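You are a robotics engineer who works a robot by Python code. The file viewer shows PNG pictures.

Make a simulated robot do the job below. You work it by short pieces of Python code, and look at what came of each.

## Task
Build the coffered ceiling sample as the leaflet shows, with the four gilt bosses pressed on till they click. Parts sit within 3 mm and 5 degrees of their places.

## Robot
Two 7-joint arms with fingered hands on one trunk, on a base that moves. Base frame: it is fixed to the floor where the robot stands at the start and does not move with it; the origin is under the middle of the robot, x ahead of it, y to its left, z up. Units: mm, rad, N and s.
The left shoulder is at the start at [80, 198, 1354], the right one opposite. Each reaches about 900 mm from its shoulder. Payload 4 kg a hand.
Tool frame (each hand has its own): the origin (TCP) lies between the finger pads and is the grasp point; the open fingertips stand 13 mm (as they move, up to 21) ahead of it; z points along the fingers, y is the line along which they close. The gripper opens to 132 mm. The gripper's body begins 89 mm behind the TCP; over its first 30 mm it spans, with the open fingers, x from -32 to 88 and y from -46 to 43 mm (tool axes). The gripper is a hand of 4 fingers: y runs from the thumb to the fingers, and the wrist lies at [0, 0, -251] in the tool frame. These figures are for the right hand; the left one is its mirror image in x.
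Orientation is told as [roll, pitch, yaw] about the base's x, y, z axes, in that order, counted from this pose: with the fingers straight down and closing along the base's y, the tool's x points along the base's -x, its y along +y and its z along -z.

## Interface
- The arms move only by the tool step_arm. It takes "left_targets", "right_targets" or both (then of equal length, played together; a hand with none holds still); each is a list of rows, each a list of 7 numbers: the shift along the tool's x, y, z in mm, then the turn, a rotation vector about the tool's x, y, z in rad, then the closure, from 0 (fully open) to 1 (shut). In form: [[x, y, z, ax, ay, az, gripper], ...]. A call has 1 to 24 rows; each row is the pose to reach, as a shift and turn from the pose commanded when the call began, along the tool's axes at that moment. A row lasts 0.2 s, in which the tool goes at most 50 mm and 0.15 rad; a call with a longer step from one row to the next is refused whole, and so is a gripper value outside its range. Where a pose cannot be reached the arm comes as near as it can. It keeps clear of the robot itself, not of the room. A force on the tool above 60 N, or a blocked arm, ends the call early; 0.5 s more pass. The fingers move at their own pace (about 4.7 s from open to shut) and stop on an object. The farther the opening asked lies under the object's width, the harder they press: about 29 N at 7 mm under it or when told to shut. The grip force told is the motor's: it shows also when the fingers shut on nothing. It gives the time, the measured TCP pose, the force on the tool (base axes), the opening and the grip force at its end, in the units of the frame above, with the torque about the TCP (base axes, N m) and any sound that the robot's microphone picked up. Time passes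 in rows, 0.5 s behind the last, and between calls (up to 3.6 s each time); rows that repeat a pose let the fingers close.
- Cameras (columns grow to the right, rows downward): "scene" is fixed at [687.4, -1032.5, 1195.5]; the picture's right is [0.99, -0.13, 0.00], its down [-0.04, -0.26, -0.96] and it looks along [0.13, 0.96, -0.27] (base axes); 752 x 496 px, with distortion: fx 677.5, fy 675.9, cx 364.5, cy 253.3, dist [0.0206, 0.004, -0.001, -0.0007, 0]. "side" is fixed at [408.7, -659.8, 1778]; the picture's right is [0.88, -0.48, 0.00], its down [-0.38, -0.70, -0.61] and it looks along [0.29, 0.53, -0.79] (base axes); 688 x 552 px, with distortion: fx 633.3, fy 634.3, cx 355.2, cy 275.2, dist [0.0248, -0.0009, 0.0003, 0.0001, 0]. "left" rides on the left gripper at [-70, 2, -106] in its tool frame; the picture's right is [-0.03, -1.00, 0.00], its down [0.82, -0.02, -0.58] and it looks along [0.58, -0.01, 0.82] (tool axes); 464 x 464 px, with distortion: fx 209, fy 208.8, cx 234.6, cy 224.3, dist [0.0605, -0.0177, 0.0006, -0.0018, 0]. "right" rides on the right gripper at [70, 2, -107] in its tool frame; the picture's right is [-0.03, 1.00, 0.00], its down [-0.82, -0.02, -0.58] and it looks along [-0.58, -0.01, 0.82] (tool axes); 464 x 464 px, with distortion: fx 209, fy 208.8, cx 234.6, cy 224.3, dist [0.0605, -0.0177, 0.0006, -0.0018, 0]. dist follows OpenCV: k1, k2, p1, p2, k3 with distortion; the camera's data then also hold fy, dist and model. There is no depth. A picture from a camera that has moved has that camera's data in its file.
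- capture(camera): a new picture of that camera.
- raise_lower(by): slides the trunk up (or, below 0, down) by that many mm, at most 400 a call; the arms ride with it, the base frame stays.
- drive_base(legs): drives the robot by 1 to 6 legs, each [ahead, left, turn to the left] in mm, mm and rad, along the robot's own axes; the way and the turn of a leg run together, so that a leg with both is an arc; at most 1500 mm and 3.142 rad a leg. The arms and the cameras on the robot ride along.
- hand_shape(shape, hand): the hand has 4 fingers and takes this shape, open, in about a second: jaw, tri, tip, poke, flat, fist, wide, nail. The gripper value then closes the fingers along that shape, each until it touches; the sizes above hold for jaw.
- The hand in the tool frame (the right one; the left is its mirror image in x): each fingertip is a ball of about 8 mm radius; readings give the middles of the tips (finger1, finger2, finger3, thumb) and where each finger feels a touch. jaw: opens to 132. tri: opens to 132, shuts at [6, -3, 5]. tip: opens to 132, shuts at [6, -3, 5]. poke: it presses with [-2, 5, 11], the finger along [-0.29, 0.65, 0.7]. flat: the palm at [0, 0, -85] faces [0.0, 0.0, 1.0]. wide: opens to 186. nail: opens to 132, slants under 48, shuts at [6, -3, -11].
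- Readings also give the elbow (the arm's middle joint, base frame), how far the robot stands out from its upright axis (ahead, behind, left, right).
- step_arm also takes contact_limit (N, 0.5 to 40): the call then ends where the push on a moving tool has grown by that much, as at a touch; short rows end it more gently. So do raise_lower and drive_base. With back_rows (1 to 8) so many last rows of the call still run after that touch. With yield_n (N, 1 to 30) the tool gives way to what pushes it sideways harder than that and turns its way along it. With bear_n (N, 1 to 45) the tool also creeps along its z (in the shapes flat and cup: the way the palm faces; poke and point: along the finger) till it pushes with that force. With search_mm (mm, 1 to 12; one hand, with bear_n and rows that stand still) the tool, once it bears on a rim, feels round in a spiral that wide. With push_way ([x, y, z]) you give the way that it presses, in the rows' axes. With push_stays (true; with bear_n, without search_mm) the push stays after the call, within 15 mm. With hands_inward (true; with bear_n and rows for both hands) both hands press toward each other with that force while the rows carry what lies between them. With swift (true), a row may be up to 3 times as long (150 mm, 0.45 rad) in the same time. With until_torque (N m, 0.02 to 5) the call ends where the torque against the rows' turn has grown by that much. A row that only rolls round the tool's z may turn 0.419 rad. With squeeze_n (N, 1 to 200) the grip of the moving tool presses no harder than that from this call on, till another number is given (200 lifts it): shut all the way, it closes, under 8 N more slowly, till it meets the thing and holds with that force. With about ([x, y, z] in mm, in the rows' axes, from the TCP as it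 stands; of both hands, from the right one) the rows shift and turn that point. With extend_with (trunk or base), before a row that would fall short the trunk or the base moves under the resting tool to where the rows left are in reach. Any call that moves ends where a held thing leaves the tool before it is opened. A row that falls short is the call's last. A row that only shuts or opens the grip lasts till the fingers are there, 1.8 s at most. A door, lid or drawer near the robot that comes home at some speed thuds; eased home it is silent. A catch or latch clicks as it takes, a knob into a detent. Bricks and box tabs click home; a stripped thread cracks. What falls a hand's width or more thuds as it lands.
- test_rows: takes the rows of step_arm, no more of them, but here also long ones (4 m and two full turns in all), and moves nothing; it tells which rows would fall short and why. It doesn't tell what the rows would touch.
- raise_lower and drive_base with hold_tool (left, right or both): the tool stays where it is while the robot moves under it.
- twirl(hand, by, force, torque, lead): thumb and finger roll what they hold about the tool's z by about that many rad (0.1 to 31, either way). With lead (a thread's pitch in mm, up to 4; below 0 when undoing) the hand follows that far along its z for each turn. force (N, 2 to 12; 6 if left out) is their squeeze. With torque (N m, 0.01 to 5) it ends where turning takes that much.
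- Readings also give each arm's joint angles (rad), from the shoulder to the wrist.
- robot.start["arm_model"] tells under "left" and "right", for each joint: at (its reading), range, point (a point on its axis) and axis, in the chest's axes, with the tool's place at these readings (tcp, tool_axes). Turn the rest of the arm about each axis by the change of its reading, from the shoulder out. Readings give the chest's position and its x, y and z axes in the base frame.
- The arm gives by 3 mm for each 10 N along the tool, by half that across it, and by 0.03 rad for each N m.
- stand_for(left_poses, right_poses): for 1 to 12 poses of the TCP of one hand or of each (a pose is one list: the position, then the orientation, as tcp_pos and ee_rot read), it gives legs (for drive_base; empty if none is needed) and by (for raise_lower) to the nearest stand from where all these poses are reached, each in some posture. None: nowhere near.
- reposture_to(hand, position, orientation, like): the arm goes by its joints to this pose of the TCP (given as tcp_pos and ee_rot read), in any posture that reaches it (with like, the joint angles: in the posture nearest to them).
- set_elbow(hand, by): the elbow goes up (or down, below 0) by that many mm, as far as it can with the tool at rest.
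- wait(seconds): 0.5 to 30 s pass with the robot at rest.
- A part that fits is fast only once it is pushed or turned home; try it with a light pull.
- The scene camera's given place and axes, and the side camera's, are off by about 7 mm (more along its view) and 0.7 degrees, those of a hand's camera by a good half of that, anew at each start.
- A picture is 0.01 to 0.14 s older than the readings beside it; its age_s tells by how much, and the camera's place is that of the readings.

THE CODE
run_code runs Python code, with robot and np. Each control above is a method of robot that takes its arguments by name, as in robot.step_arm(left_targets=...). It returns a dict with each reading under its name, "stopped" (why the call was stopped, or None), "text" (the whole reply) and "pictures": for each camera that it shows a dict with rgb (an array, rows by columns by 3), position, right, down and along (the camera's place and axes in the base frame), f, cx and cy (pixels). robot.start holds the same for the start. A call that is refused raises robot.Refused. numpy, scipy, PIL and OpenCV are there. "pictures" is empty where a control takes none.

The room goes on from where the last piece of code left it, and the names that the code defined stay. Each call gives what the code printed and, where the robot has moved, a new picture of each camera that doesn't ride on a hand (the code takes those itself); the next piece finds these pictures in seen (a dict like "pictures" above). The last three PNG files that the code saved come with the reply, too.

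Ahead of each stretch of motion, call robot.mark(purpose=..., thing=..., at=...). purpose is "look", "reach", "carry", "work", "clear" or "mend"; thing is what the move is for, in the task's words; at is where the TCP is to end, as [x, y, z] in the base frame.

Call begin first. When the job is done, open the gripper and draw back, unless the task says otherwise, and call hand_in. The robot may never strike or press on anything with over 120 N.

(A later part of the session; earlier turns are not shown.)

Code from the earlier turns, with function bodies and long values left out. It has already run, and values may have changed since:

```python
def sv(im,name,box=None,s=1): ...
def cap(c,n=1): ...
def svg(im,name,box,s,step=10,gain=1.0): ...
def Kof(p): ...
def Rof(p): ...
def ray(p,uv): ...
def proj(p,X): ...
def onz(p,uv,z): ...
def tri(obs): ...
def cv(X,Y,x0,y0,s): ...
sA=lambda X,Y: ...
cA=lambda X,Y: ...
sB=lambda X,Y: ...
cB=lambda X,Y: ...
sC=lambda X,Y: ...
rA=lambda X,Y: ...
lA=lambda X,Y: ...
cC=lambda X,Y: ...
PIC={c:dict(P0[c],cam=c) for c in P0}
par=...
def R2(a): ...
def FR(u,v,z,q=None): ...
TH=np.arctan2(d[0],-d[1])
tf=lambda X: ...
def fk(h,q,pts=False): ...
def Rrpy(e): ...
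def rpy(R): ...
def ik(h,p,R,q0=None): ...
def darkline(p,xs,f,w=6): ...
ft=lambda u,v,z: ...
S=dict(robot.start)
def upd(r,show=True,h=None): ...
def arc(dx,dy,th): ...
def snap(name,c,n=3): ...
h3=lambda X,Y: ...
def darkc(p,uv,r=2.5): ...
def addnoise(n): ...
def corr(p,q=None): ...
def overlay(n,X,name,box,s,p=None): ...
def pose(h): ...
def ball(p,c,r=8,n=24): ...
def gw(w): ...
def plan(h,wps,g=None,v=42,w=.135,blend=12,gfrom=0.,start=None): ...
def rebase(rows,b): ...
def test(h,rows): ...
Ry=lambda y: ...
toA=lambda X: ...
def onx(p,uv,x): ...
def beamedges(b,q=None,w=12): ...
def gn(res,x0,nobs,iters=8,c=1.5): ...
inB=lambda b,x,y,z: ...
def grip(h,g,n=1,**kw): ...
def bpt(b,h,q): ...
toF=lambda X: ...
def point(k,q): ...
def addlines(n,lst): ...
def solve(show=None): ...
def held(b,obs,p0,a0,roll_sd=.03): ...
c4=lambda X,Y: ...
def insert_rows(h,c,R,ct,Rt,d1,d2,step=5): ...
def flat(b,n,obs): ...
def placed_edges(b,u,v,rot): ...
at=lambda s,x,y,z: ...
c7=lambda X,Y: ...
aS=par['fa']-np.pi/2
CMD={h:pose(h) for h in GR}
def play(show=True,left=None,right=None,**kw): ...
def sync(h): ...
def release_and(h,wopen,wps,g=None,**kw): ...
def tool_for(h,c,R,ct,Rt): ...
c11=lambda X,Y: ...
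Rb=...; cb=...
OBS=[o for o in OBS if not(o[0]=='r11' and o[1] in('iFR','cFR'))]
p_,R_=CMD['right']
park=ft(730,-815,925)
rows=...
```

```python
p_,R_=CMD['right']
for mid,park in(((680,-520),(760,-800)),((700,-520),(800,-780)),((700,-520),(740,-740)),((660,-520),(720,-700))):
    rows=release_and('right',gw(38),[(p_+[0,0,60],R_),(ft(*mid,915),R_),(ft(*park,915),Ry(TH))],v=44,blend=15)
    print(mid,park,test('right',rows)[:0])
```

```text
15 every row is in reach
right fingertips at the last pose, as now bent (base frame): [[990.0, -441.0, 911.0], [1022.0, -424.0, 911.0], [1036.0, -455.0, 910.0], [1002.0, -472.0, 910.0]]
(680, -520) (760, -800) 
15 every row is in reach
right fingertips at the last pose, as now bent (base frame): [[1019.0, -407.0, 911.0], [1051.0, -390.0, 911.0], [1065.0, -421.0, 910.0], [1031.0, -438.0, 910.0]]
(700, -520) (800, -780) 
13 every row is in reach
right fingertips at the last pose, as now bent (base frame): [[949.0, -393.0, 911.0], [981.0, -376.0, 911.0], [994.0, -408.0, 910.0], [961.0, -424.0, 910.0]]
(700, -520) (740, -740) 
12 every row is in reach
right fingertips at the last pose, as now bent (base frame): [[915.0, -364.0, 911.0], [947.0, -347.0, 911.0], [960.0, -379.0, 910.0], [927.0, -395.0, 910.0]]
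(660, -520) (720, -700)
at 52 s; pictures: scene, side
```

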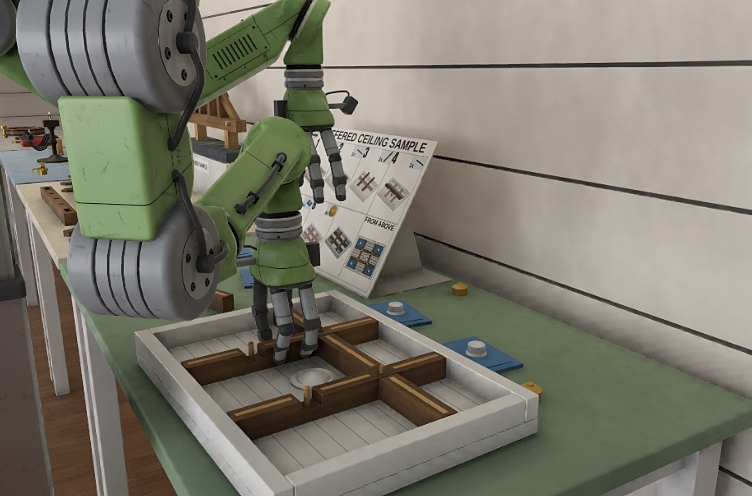

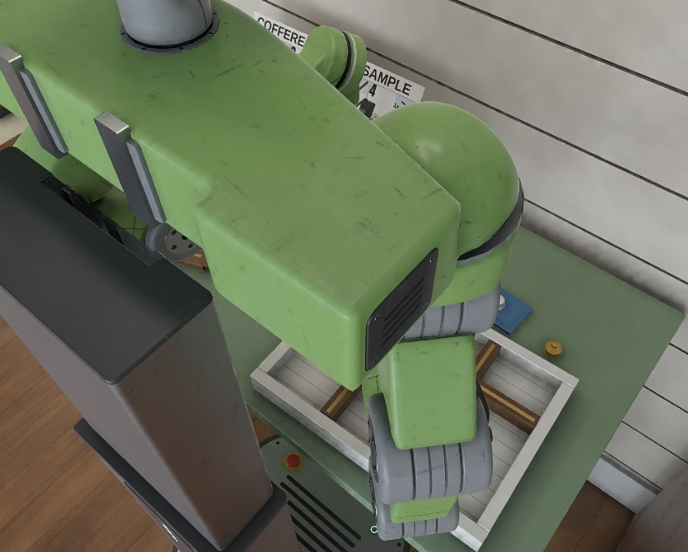

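```python
park=ft(765,-815,915)
rows=release_and('right',gw(38),[(p_+[0,0,60],R_),(ft(680,-520,915),R_),(park,Ry(TH))],v=44,blend=15)
if 'every row' in test('right',rows):
    robot.mark(purpose='clear',thing='second short beam',at=list(map(float,park)))
    r=play(right=rows)
b=tf([*S['chest position'][:2],0]); print(b,S['right_joint angles'])
def q_(h,wps):
    rows=plan(h,wps)
    if len(rows)>24: rows=[rows[int(round(i))] for i in np.linspace(0,len(rows)-1,24)]
    t=robot.test_rows(**{h+'_targets':rows})['text'].split('\n')[0]; return 'ok' if 'every row' in t else f'{len(rows)}:'+t[28:135]
for st in((215,-385),(200,-400)):
    o=ft(b[0]-st[0],b[1]-st[1],0); print('stand',st)
    RB=Ry(par['Ba']+np.pi/2)
    print(' B',q_('left',[(ft(503,8,820)+o,RB)]))
    print(' Bplace',q_('left',[(ft(560,-200,895)+o,RB),(FR(-50,0,90)+o,Ry(par['fa']+np.pi/2)),(FR(-50,0,40)+o,Ry(par['fa']+np.pi/2))]))
    print(' knob1',q_('left',[(ft(698,174,820)+o,Ry(TH+np.pi))]),q_('left',[(ft(698,174,820)+o,Ry(TH+np.pi/2))]))
    print(' knob3',q_('right',[(ft(796,-344,820)+o,Ry(TH))]))
    print(' NR',q_('right',[(FR(-100,-143,85)+o,Ry(TH)),(FR(-100,-143,40)+o,Ry(TH))]))
```

```text
15 every row is in reach
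right fingertips at the last pose, as now bent (base frame): [[1001.0, -453.0, 911.0], [1033.0, -436.0, 911.0], [1046.0, -467.0, 910.0], [1013.0, -483.0, 910.0]]
right pos [1021.7, -455.9, 914.6] tf [ 767.29 -814.24] rot [0.0, 0.001, 0.397] F [0.4, 0.4, 0.5] T [-0.02, -0.01, 0.02] w 37.8 0.1
t 55.8 stopped None {"right joints allow a turn about the tool's z of": [3.142, -3.316]}
   meas-cmd [ 1.82  1.58 -0.4 ] [-0.39  0.92  1.63]
[ 326.87 -403.85    0.  ] [0.534, -0.136, 0.916, 1.154, 2.152, 2.508, 0.042]
stand (215, -385)
 B 17:row 6, 7, 8, 9, 10, 11, 12, 13, 14, 15, 16, 17 (row 6: the arm would meet the robot's body; short by 4.0 mm
 Bplace ok
 knob1 24:row 4, 5, 6, 7, 8, 9, 10, 11, 12, 13, 14, 15, 16, 17, 18, 19, 20, 21, 22, 23, 24 (row 4: joint 3, 7 at its  14:row 4 (row 4: the arm would meet the robot's body; short by 23.0 mm and 0.07 rad; another posture of the ar
 knob3 ok
 NR ok
stand (200, -400)
 B 17:row 6, 7, 8, 9, 10, 11, 12, 13, 14, 15, 16, 17 (row 6: the arm would meet the robot's body; short by 10.0 m
 Bplace ok
 knob1 24:row 4, 5, 6, 7, 8, 9, 10, 11, 12, 13, 14, 15, 16, 17, 18, 19, 20, 21, 22, 23, 24 (row 4: joint 3, 7 at its  14:row 4 (row 4: the arm would meet the robot's body; short by 27.0 mm and 0.087 rad; another posture of the a
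 knob3 ok
 NR ok
at 56 s; pictures: scene, side
```

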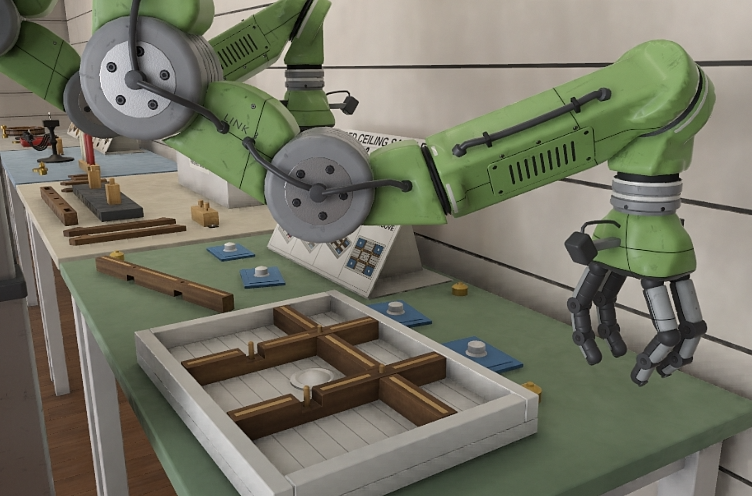

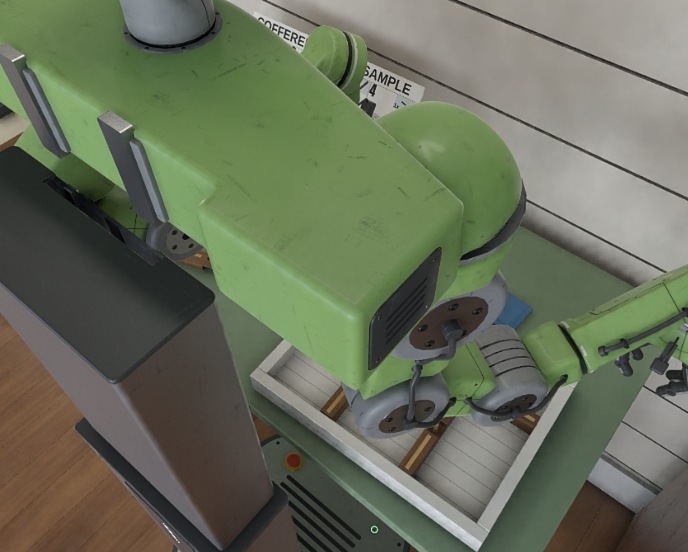

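```python
pl,Rl=pose('left')
for st in((215,-385),(200,-400),(190,-385),(180,-400)):
    o=ft(b[0]-st[0],b[1]-st[1],0); print('stand',st)
    for mid in ((760,-200,950),(740,-120,930)):
        print(' B',mid,q_('left',[(ft(*mid),Ry(TH+.9)),(ft(503,8,865)+o,RB),(ft(503,8,820)+o,RB)]))
    print(' B+carry',q_('left',[(ft(760,-200,950),Ry(TH+.9)),(ft(503,8,820)+o,RB),(ft(510,8,885)+o,RB),(ft(560,-200,895)+o,RB),(FR(-50,0,90)+o,Ry(par['fa']+np.pi/2))]))
    print(' knob3',q_('right',[(ft(796,-344,820)+o,Ry(TH))]),' knob1',q_('left',[(ft(780,-200,950),Ry(TH+.9)),(ft(698,174,820)+o,Ry(TH+np.pi/2))]))
```

```text
stand (215, -385)
 B (760, -200, 950) ok
 B (740, -120, 930) ok
 B+carry ok
 knob3 ok  knob1 ok
stand (200, -400)
 B (760, -200, 950) ok
 B (740, -120, 930) ok
 B+carry ok
 knob3 ok  knob1 ok
stand (190, -385)
 B (760, -200, 950) ok
 B (740, -120, 930) ok
 B+carry ok
 knob3 ok  knob1 ok
stand (180, -400)
 B (760, -200, 950) ok
 B (740, -120, 930) ok
 B+carry ok
 knob3 15: row 15 (row 15: the arm is stretched; short by 12.0 mm and 0.0 rad; the last pose is in reach with the tru  knob1 ok
at 56 s; pictures: scene, side
```

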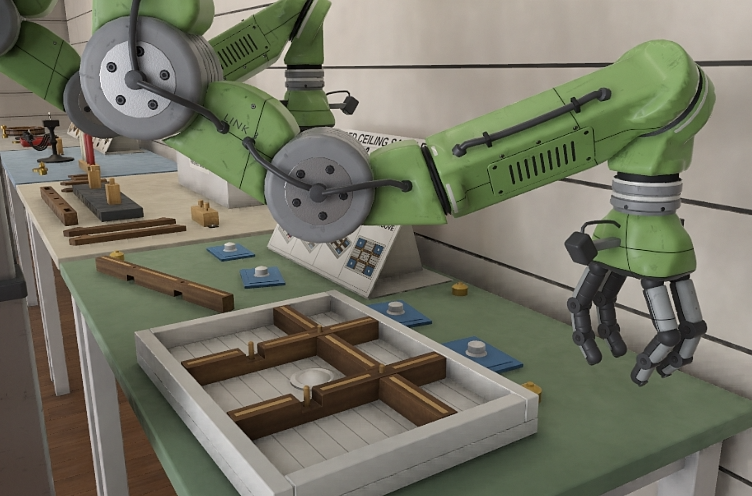

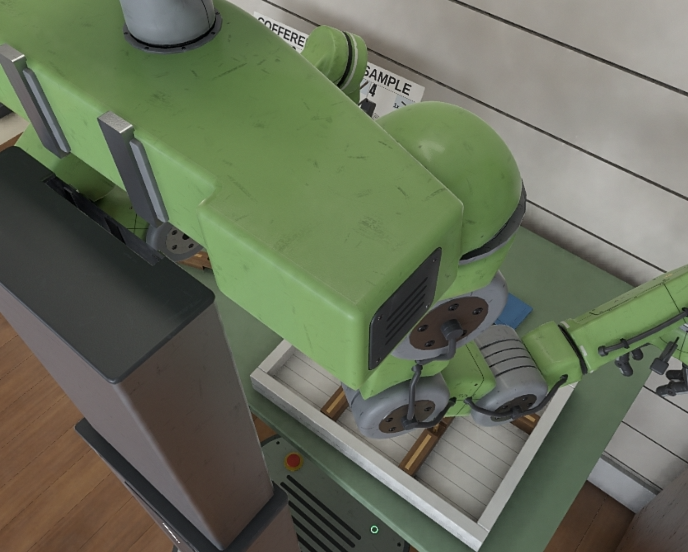

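```python
def test(h,rows,quiet=False):
    if len(rows)>24: rows=[rows[int(round(i))] for i in np.linspace(0,len(rows)-1,24)]
    t=robot.test_rows(**{h+'_targets':rows})['text'].split('\n')[0]
    if not quiet or 'every row' not in t: print(len(rows),t)
    return t
robot.mark(purpose='reach',thing='long beam with notches down',at=[float(par['Bx']),float(par['By']),821])
r=upd(robot.drive_base(legs=[[float(205-b[0]),float(-390-b[1]),0]])); sync('left'); sync('right')
RB=Ry(par['Ba']+np.pi/2); t=np.array([par['Bx'],par['By'],860])
rows=plan('left',[(ft(615,-120,930),Ry(TH+1.0)),(t,RB)],g=gw(34),v=40,w=.125,blend=30)
if 'every row' in test('left',rows): play(left=rows); print(t,S['left_joint angles'])
snap('l3','left'); sv(PIC['l3'],'a.png',(0,0,464,370),3)
```

```text
left pos [615.3, -10.3, 1012.8] tf [ 563.86 -246.49] rot [-0.002, -0.001, 0.394] F [0.0, 1.0, -0.3] T [0.02, -0.01, 0.01] w 132.0 0.1
right pos [901.2, -491.2, 915.4] tf [ 642.49 -800.41] rot [-0.001, -0.003, 0.398] F [0.2, -0.3, -1.3] T [0.0, -0.02, 0.02] w 37.8 0.0
t 57.7 stopped None {}
18 every row is in reach
left pos [461.3, 199.2, 859.6] tf [502.43   6.16] rot [0.002, 0.002, 2.311] F [-0.6, -0.4, 0.2] T [0.03, -0.04, -0.03] w 33.8 0.1
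t 62.3 stopped None {"left joints allow a turn about the tool's z of": [1.047, -4.538]}
   meas-cmd [-1.44 -1.74 -0.4 ] [-2.83  0.13 -0.32]
[462.74 200.94 860.  ] [0.735, -0.599, 0.915, 1.534, 2.271, 2.346, -1.26]
at 62 s; pictures: scene, side, a.png
```

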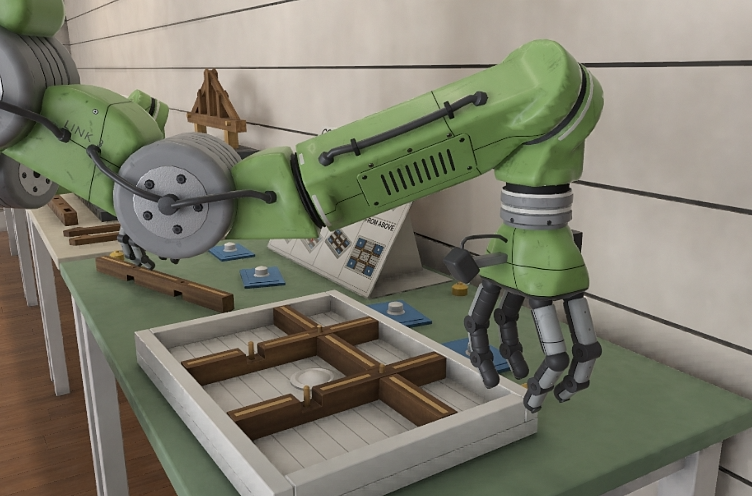

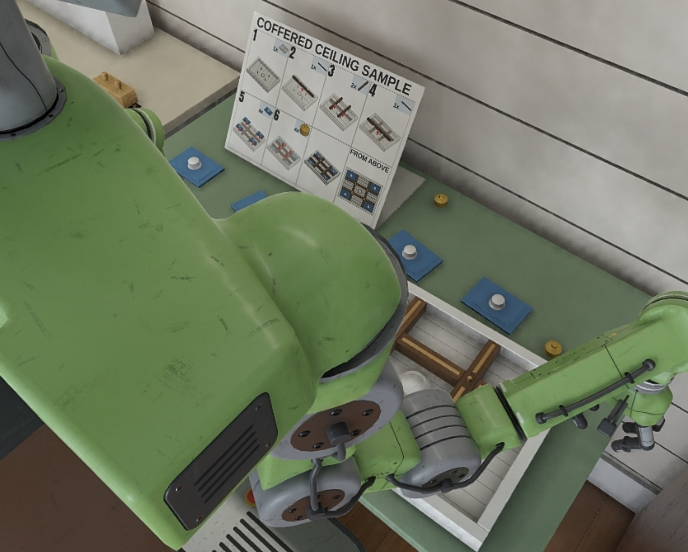

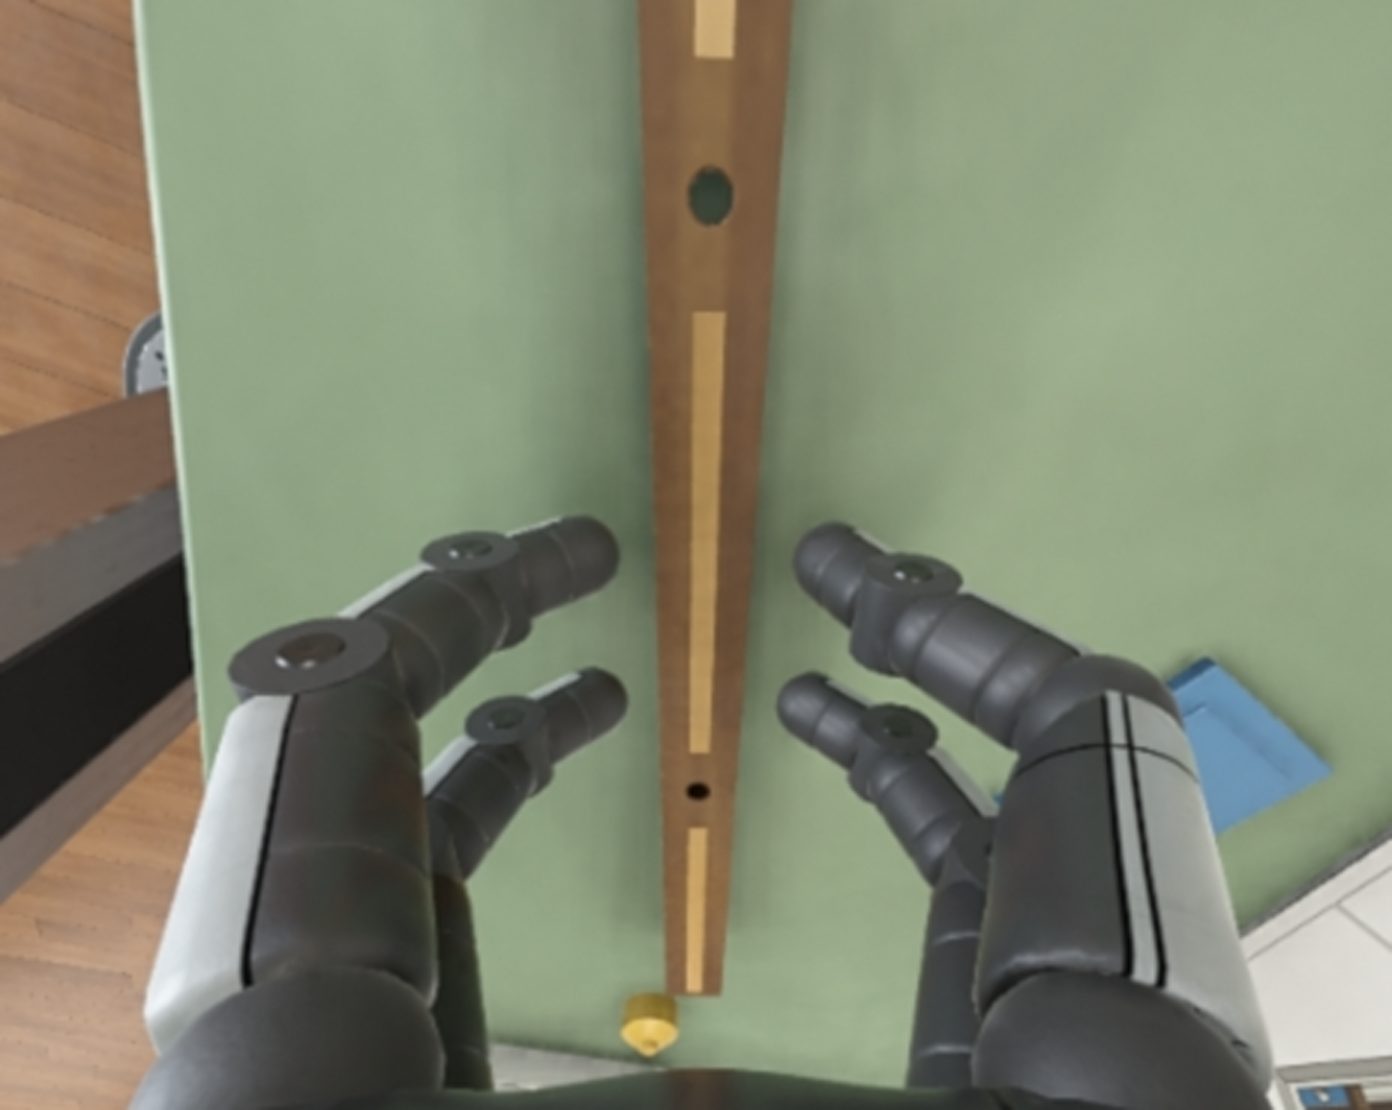

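```python
addnoise('l3')
for k,uv in {'B_o1':(714,57),'B_h1':(710.5,195),'B_i1':(709,312),'B_i2':(700,753),'B_h2':(698,791),'B_o2':(697,828),'B_e2':(694,991),'boss2':(649,1049)}.items(): OBS.append(('l3',k,h3(*uv)))
for k,uv in {'B_o1':(521,411),'B_i1':(594,321),'B_e1':(356,633)}.items(): OBS.append(('left',k,lA(*uv)))
for k,uv in {'B_i1s':(443,555),'B_i2s':(709,631),'B_o2s':(787,655),'B_e2s':(1031,723)}.items(): OBS.append(('side',k,sC(*uv)))
OBS.append(('l1','B_e2',h3(544,639)))
solve(('zt','f','B','left','boss2','n_l3'))
sync('left'); RB=Ry(par['Ba']+np.pi/2); sB_=[par['Bx'],par['By'],par['Ba']]
r=play(left=plan('left',[(at(sB_,0,0,46),RB),(at(sB_,0,0,22.5),RB)],v=9,blend=2),contact_limit=5)
if not r['stopped']:
    r=grip('left',gw(13),1)
    if 18<S['left_gripper_width']<30 and S['left_gripper_force']>15:
        tgt=FR(-50,0,0); tgt[2]=884; Rf=Ry(par['fa']+np.pi/2); p_,R_=CMD['left']
        rows=plan('left',[(np.r_[p_[:2],870],R_),(ft(515,-40,900),R_),(ft(540,-220,900),Rf),(tgt+[-8,20,14],Rf),(tgt,Rf)],v=40,blend=10,start=CMD['left'])
        if 'every row' in test('left',rows):
            robot.mark(purpose='carry',thing='long beam with notches down',at=[*map(float,tgt[:2]),841])
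            r=play(left=rows); print(tgt,S['left_joint angles'])
snap('l4','left'); sv(PIC['l4'],'a.png',(0,0,464,370),3)
snap('c13','scene'); sv(PIC['c13'],'b.png',(160,270,430,450),5)
```

```text
zt=798.3±0.6, fx=720.5±0.2, fy=-266.2±0.3, fa=0.4389±0.0008, Bx=463.3±0.3, By=200.3±0.4, Ba=0.7431±0.001, boss2x=624.7±0.4, boss2y=-6.826±0.5, left0=-0.202±0.5, left1=0.3918±0.6, left2=-3.63±0.4, left3=-0.0005151±0.002, left4=0.0009997±0.002, left5=0.001619±0.001, n_l30=-0.01781±0.4, n_l31=0.02224±0.4, n_l32=-0.2167±0.3, n_l33=-0.000754±0.001, n_l34=-0.0002162±0.001, n_l35=0.00021±0.001
rms 0.2648916980632847 [('l1', 'B_e2', array([-0.75,  0.93])), ('r1', 'pegFL_top', array([1.06, 0.29])), ('r4', 'pegNR_bot', array([ 0.14, -1.12])), ('r4', 'iFL', array([0.  , 1.03])), ('r7', 'pegFL_top', array([-0.18,  1.48]))]
left pos [466.0, 201.5, 822.0] tf [507.66   6.47] rot [0.002, 0.002, 2.311] F [0.2, 0.3, 0.1] T [-0.01, 0.02, 0.01] w 33.8 0.1
t 64.5 stopped None {"left joints allow a turn about the tool's z of": [1.92, -4.189]}
   meas-cmd [2.7  1.22 0.9 ] [-2.83  0.12 -2.89]
left pos [466.3, 201.2, 821.7] tf [507.82   6.08] rot [0.002, 0.002, 2.311] F [-0.4, -0.1, 0.3] T [0.0, 0.0, -0.04] w 25.6 28.6
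t 65.5 stopped None {'left_mean force': [-0.18, -0.04, -0.16], 'left_touch': [[-18.2, 11.9, 4.2], [18.9, 11.6, 3.3], [18.2, -11.2, 2.6], [-17.9, -12.1, 3.2]], 'right_mean force': [-0.14, -0.08, -0.01], "left joints allow a turn about the tool's z of": [1.92, -4.189]}
   meas-cmd [3.   0.92 0.6 ] [-2.83  0.12 -2.89]
17 every row is in reach
left pos [501.6, 147.5, 898.4] tf [519.71 -57.07] rot [-0.008, -0.012, 2.279] F [0.1, -0.2, -1.4] T [-0.01, -0.02, 0.0] w 25.6 29.3
t 67.0 stopped stopped in row 6 (left hand): the arm was blocked (arm near the robot's body); the commanded pose is now the measured one {'left_touch': [[-17.7, 12.8, 3.5], [17.7, 11.6, 4.0], [16.9, -12.3, 3.3], [-17.8, -12.3, 3.1]], "left joints allow a turn about the tool's z of": [0.0, -4.363], 'stops so far': 1, 'stopped in row 6 (left hand)': "the arm was blocked (arm near the robot's body); the commanded pose is now the measured one"}
   meas-cmd [0. 0. 0.] [0. 0. 0.]
[ 675.23 -287.4   884.  ] [0.51, -0.731, 1.019, 1.653, 2.145, 2.505, -1.187]
at 67 s; pictures: scene, side, a.png, b.png
```

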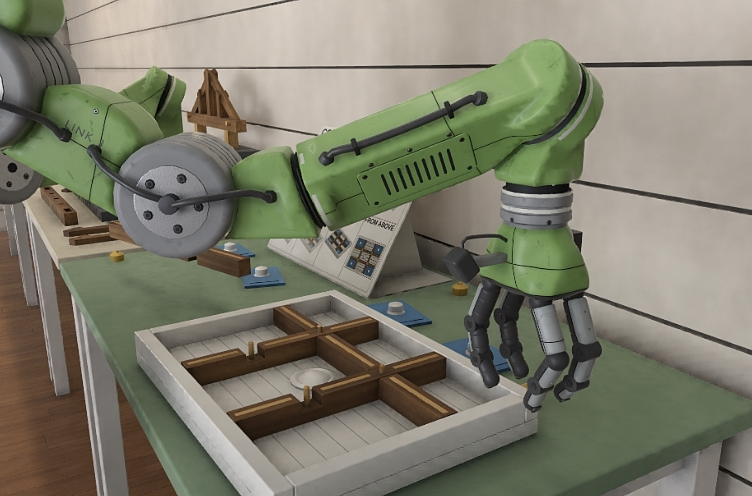

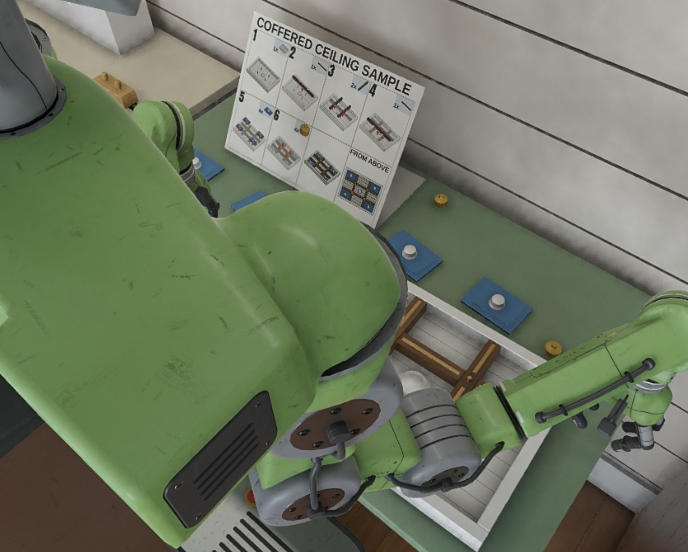

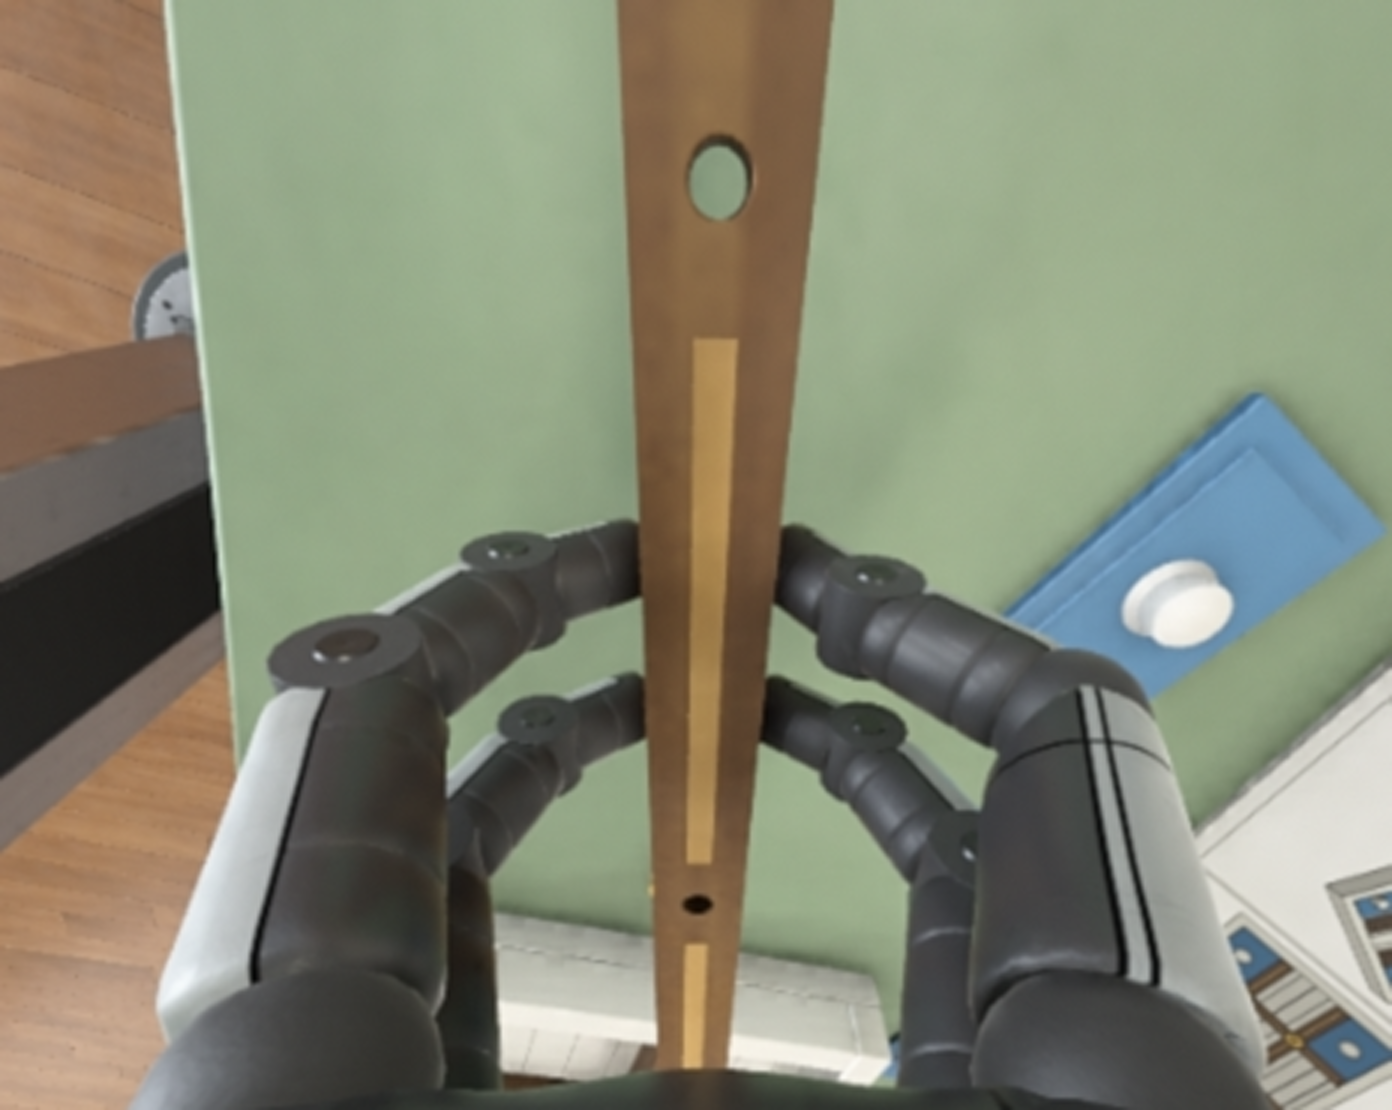

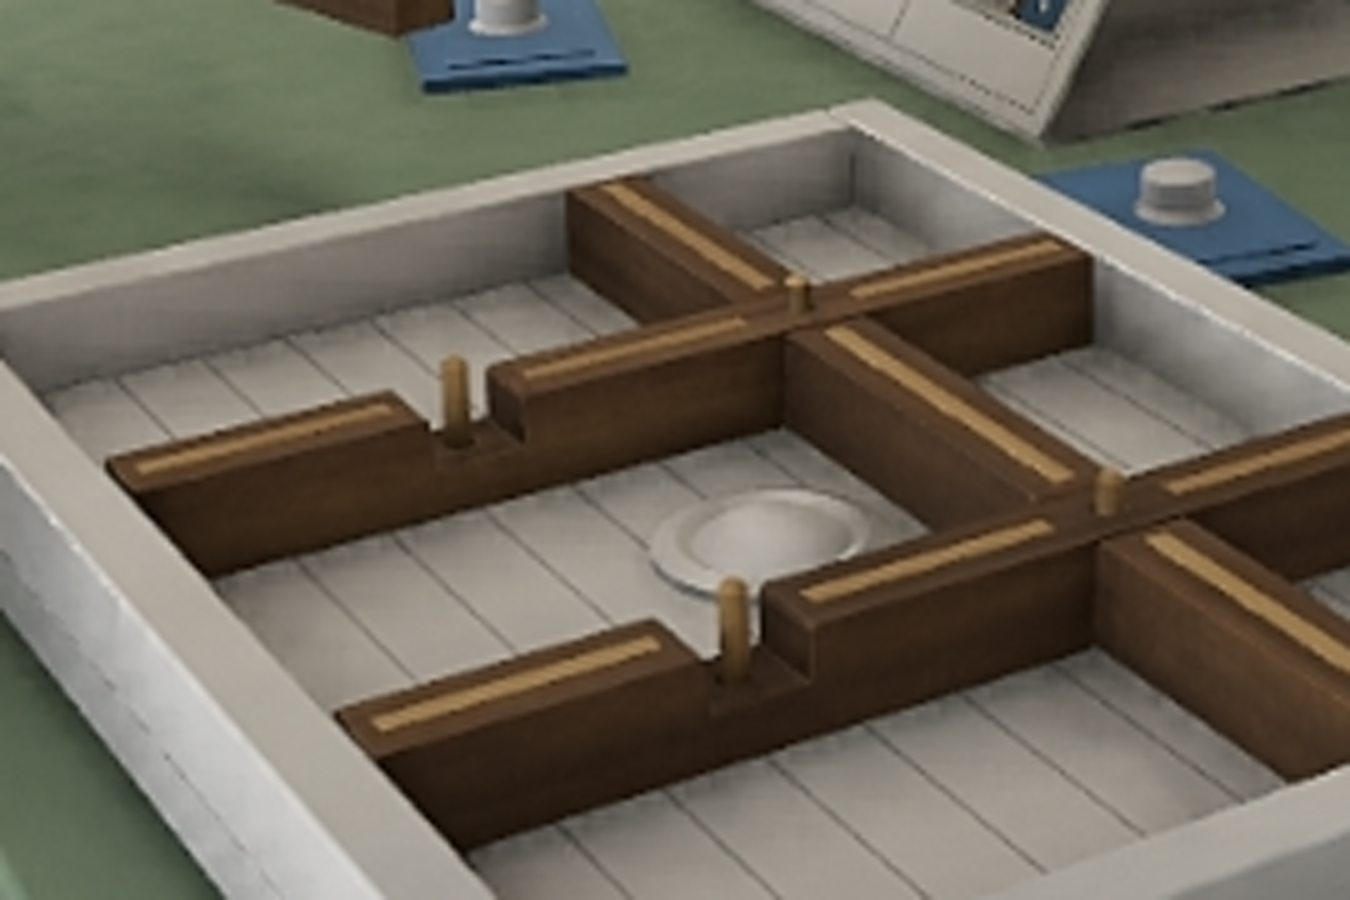

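```python
rows=plan('left',[(ft(585,-110,895),R2(-.1)@pose('left')[1]),(ft(585,-300,895),Rf),(tgt+[0,20,10],Rf),(tgt,Rf)],v=38,blend=14)
if 'every row' in test('left',rows):
    robot.mark(purpose='carry',thing='long beam with notches down',at=[*map(float,tgt[:2]),841])
    r=play(left=rows); print(tgt,S['left_joint angles'])
snap('l4','left'); sv(PIC['l4'],'a.png',(0,0,464,370),3)
snap('c13','scene'); sv(PIC['c13'],'b.png',(160,270,430,450),5)
```

```text
16 every row is in reach
left pos [675.8, -288.1, 882.3] tf [ 512.7  -526.16] rot [-0.001, 0.0, 2.011] F [0.3, 0.6, -2.1] T [-0.01, 0.02, 0.01] w 25.6 28.9
t 71.4 stopped None {'left_touch': [[-18.1, 12.2, 4.2], [17.5, 11.7, 4.6], [18.2, -12.4, 3.2], [-18.2, -12.1, 2.9]], "left joints allow a turn about the tool's z of": [3.316, -3.142], 'stops so far': 1}
   meas-cmd [ 0.57 -0.7  -1.7 ] [ 0.43 -0.9   1.31]
[ 675.23 -287.4   884.  ] [-0.974, -0.066, 0.609, 1.408, 2.121, 2.543, 0.0]
at 71 s; pictures: scene, side, a.png, b.png
```

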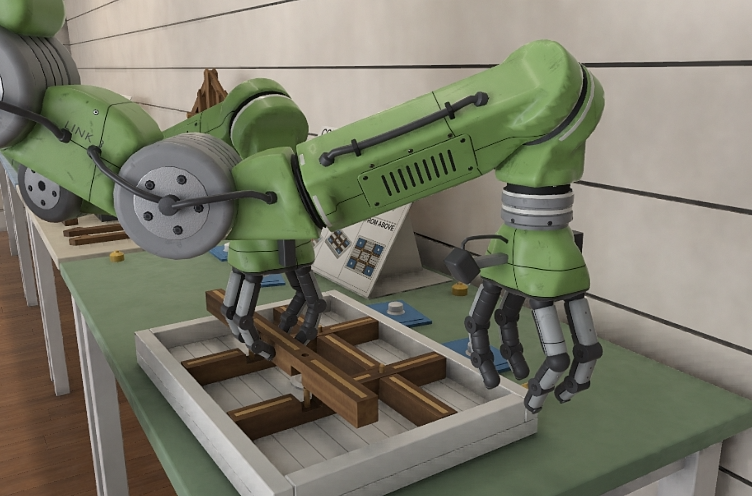

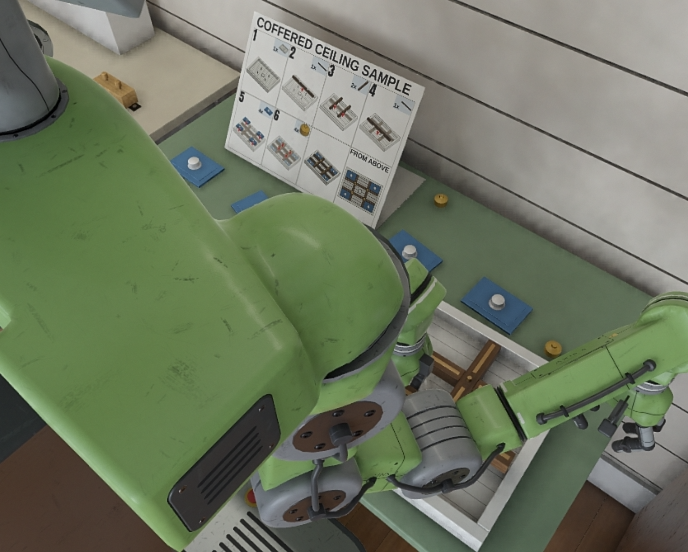

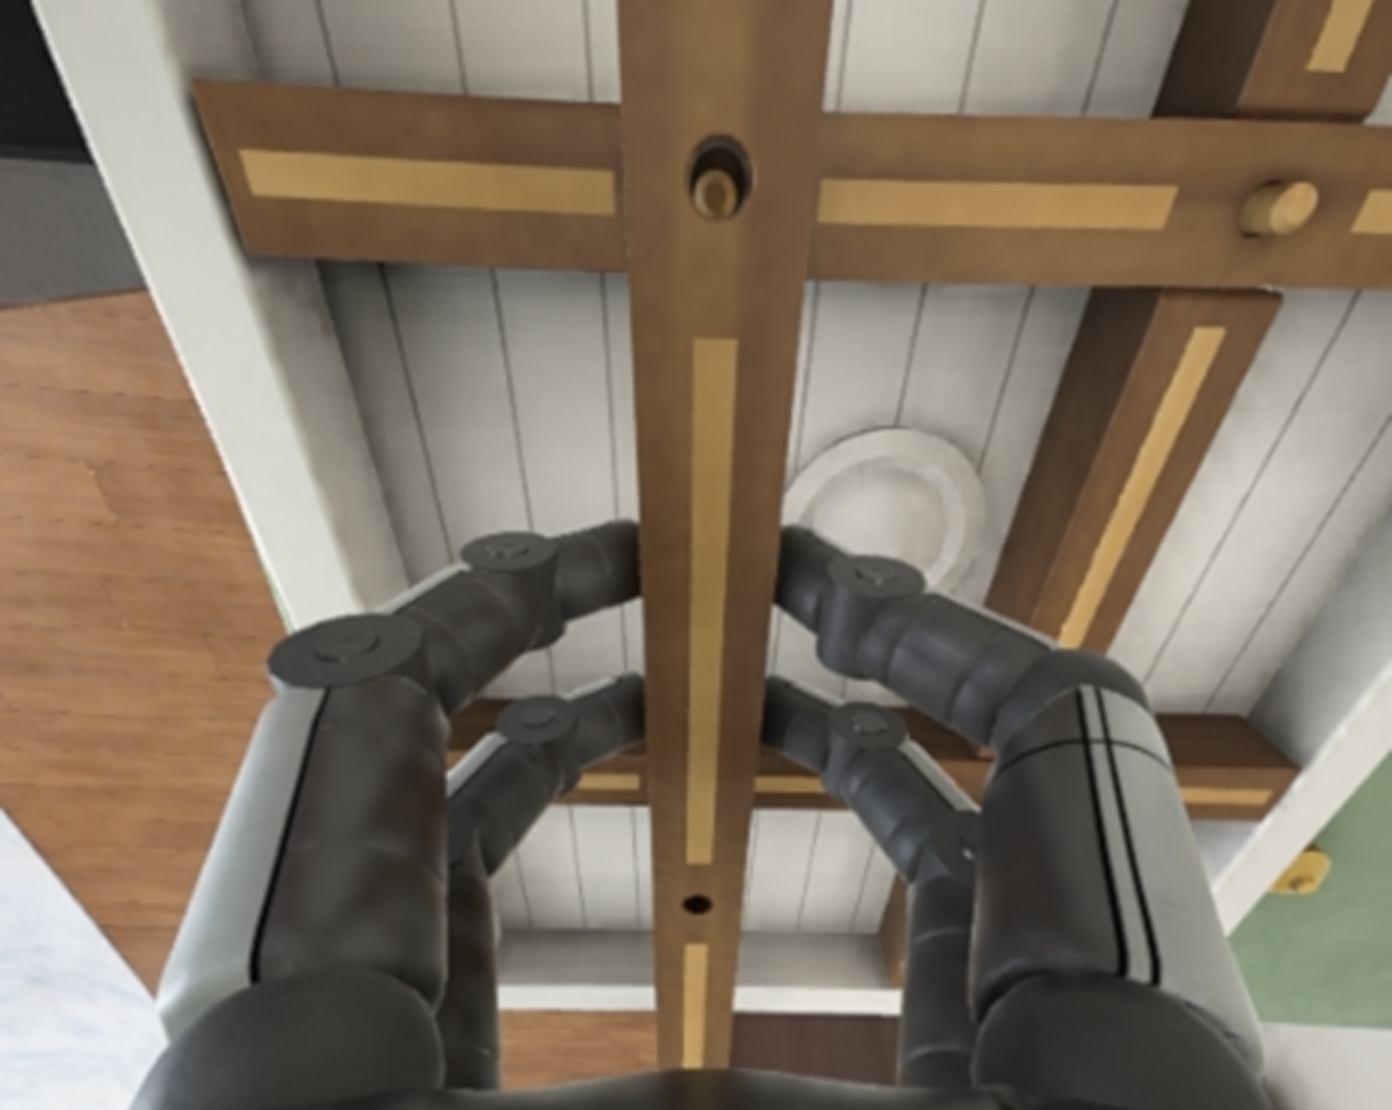

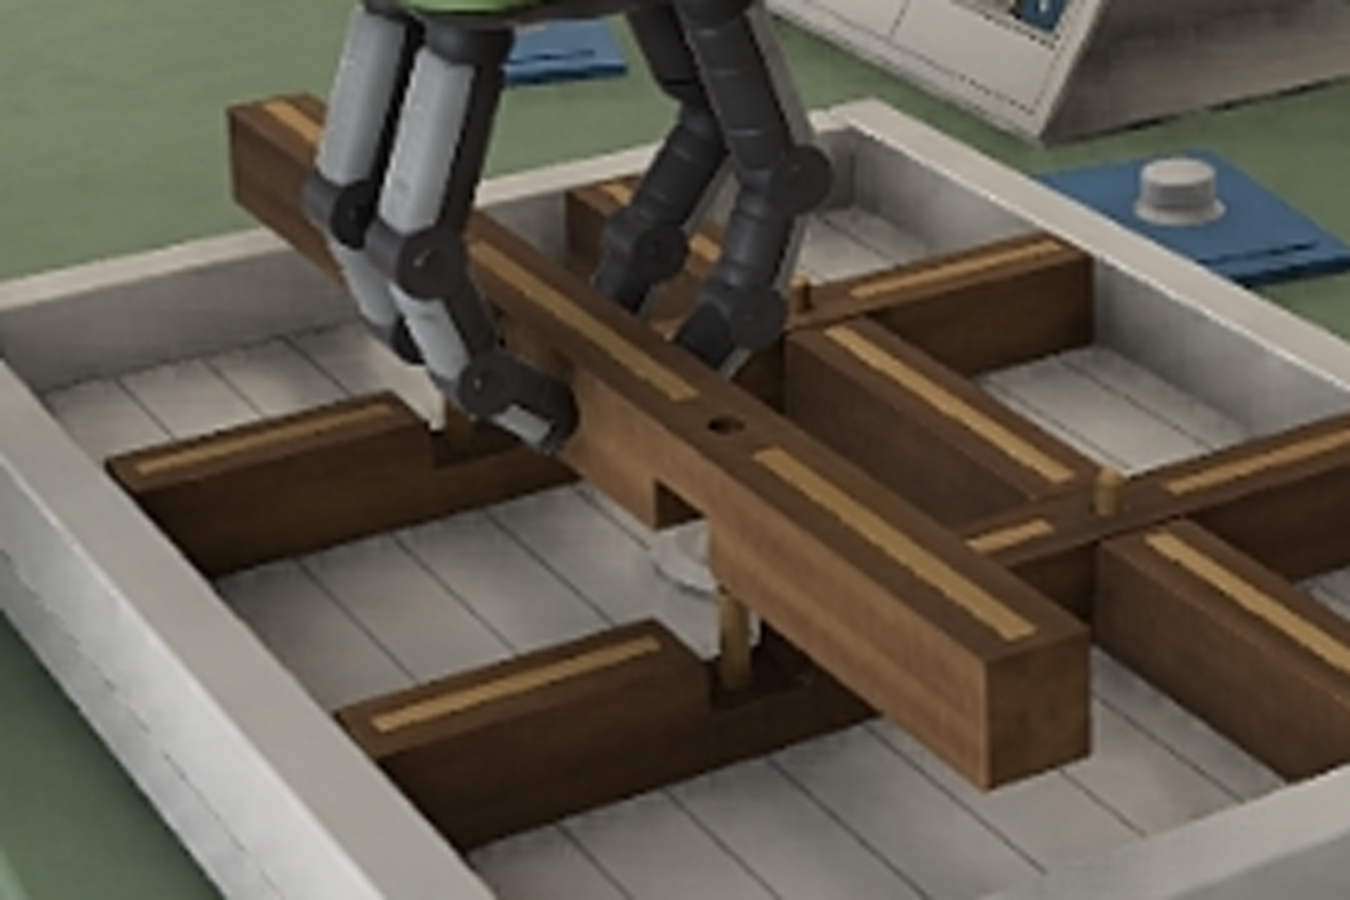

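```python
addnoise('l4')
for k,uv in {'pegNL_top':(716,193),'pegFL_top':(1297,202),'boss4':(1304,878)}.items(): OBS.append(('l4',k,h3(*uv)))
addlines('l4',[(i,v) for i in (-5,-4,-3,-1,0,1) for v in(100,45)]+[(4,40),(4,-30),(5,-30),(-4,-150),(-3,-150),(0,-150)])
solve(('zt','f','left','p','h','n_l4'))
c13=lambda X,Y:cv(X,Y,160,270,5)
cb,Rb=held('B',[('l4','h1',h3(721,177)),('l4','i1',h3(715.5,339)),('l4','i2',h3(699,863)),('l4','h2',h3(697,904)),('l4','o2',h3(696,944)),('c13','e1',c13(274,101)),('c13','i2',c13(686,398)),('c13','h2',c13(726,425)),('c13','o2',c13(765,451)),('c13','e2',c13(1022,636)),('c13',[-12,-198,0],c13(986,792)),('c13',[12,-198,0],c13(1091,756)),('c13',[-12,-198,28],c13(986,661)),('c13',[12,-198,28],c13(1090,630))],FR(-50,0,61),par['fa'])
print('tcp',toF(pose('left')[0]))
e=toF(cb)
if abs(e[0]+50)<4 and abs(e[1])<4:
    sync('left'); r=play(left=insert_rows('left',cb,Rb,FR(-49.9,0,0),R2(par['fa']),7,e[2]-20.4+2.5),contact_limit=9)
    print(toF(pose('left')[0]))
    snap('l5','left'); sv(PIC['l5'],'a.png',(0,0,464,370),3)
    snap('c14','scene'); overlay('c14',placed_edges('B',-50,0,0),'b.png',(160,290,430,470),5)
```

```text
lines [(-4, 45, -1.0), (-3, 45, -0.7), (-1, 100, -0.1), (0, 100, 0.3), (0, 45, 0.0), (1, 100, 0.7), (1, 45, 0.4), (4, 40, 1.4), (4, -30, 0.9), (5, -30, 1.1), (-4, -150, -1.1), (0, -150, -0.6)]
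zt=798.3±0.6, fx=720.5±0.2, fy=-266.3±0.3, fa=0.4391±0.0008, pu=49.87±0.07, pv=74.87±0.09, hf=20.58±0.5, hw=47.78±0.5, hp=56.86±0.5, hb=28.39±0.5, hk=21.33±0.5, hbo=20.23±0.6, left0=-0.1445±0.4, left1=-0.7628±0.5, left2=-3.497±0.4, left3=-0.003632±0.002, left4=0.001025±0.001, left5=0.001059±0.001, n_l40=0.08482±0.3, n_l41=-0.3975±0.3, n_l42=0.1198±0.3, n_l43=-0.0006307±0.001, n_l44=0.0007155±0.001, n_l45=-0.0004219±0.001
rms 0.27062951031434124 [('l1', 'iNL', array([-0.29, -1.  ])), ('l1', 'B_e2', array([-0.91,  0.85])), ('r1', 'pegFL_top', array([1.02, 0.31])), ('r4', 'pegNR_bot', array([ 0.08, -1.09])), ('r4', 'iFL', array([0.04, 0.91])), ('r7', 'pegFL_top', array([-0.21,  1.51]))]
resid [-0.26  0.8   0.4  -1.49 -0.36  0.28  0.26  1.12 -0.09 -0.41 -0.37  0.11  0.58 -0.38 -0.05 -0.4  -0.21 -0.36  0.62 -0.38  0.06  1.44  0.36  1.25
 -0.51  0.51  0.25 -0.23 -0.07]
centre in frame [-49.91   0.31  66.04] pitch,roll,yaw (mrad) [-4.8  -2.25  0.3 ] holes [-49.93  75.18  65.68] [-49.89 -74.56  66.4 ]
tcp [-49.7   -0.76  84.02]
left pos [676.5, -289.6, 839.0] tf [ 512.77 -527.81] rot [0.0, -0.001, 2.008] F [-1.2, -1.0, 4.9] T [0.02, 0.05, -0.02] w 26.0 29.0
t 74.0 stopped None {'left_touch': [[-18.0, 12.0, 3.1], [18.0, 12.1, 2.4], [17.8, -11.8, 2.7], [-18.3, -12.6, 2.4]], "left joints allow a turn about the tool's z of": [3.316, -2.793], 'stops so far': 1}
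   meas-cmd [ 0.48 -1.16  4.85] [-2.91 -2.74 -2.7 ]
[-49.7   -2.42  40.72]
at 74 s; pictures: scene, side, a.png, b.png
```

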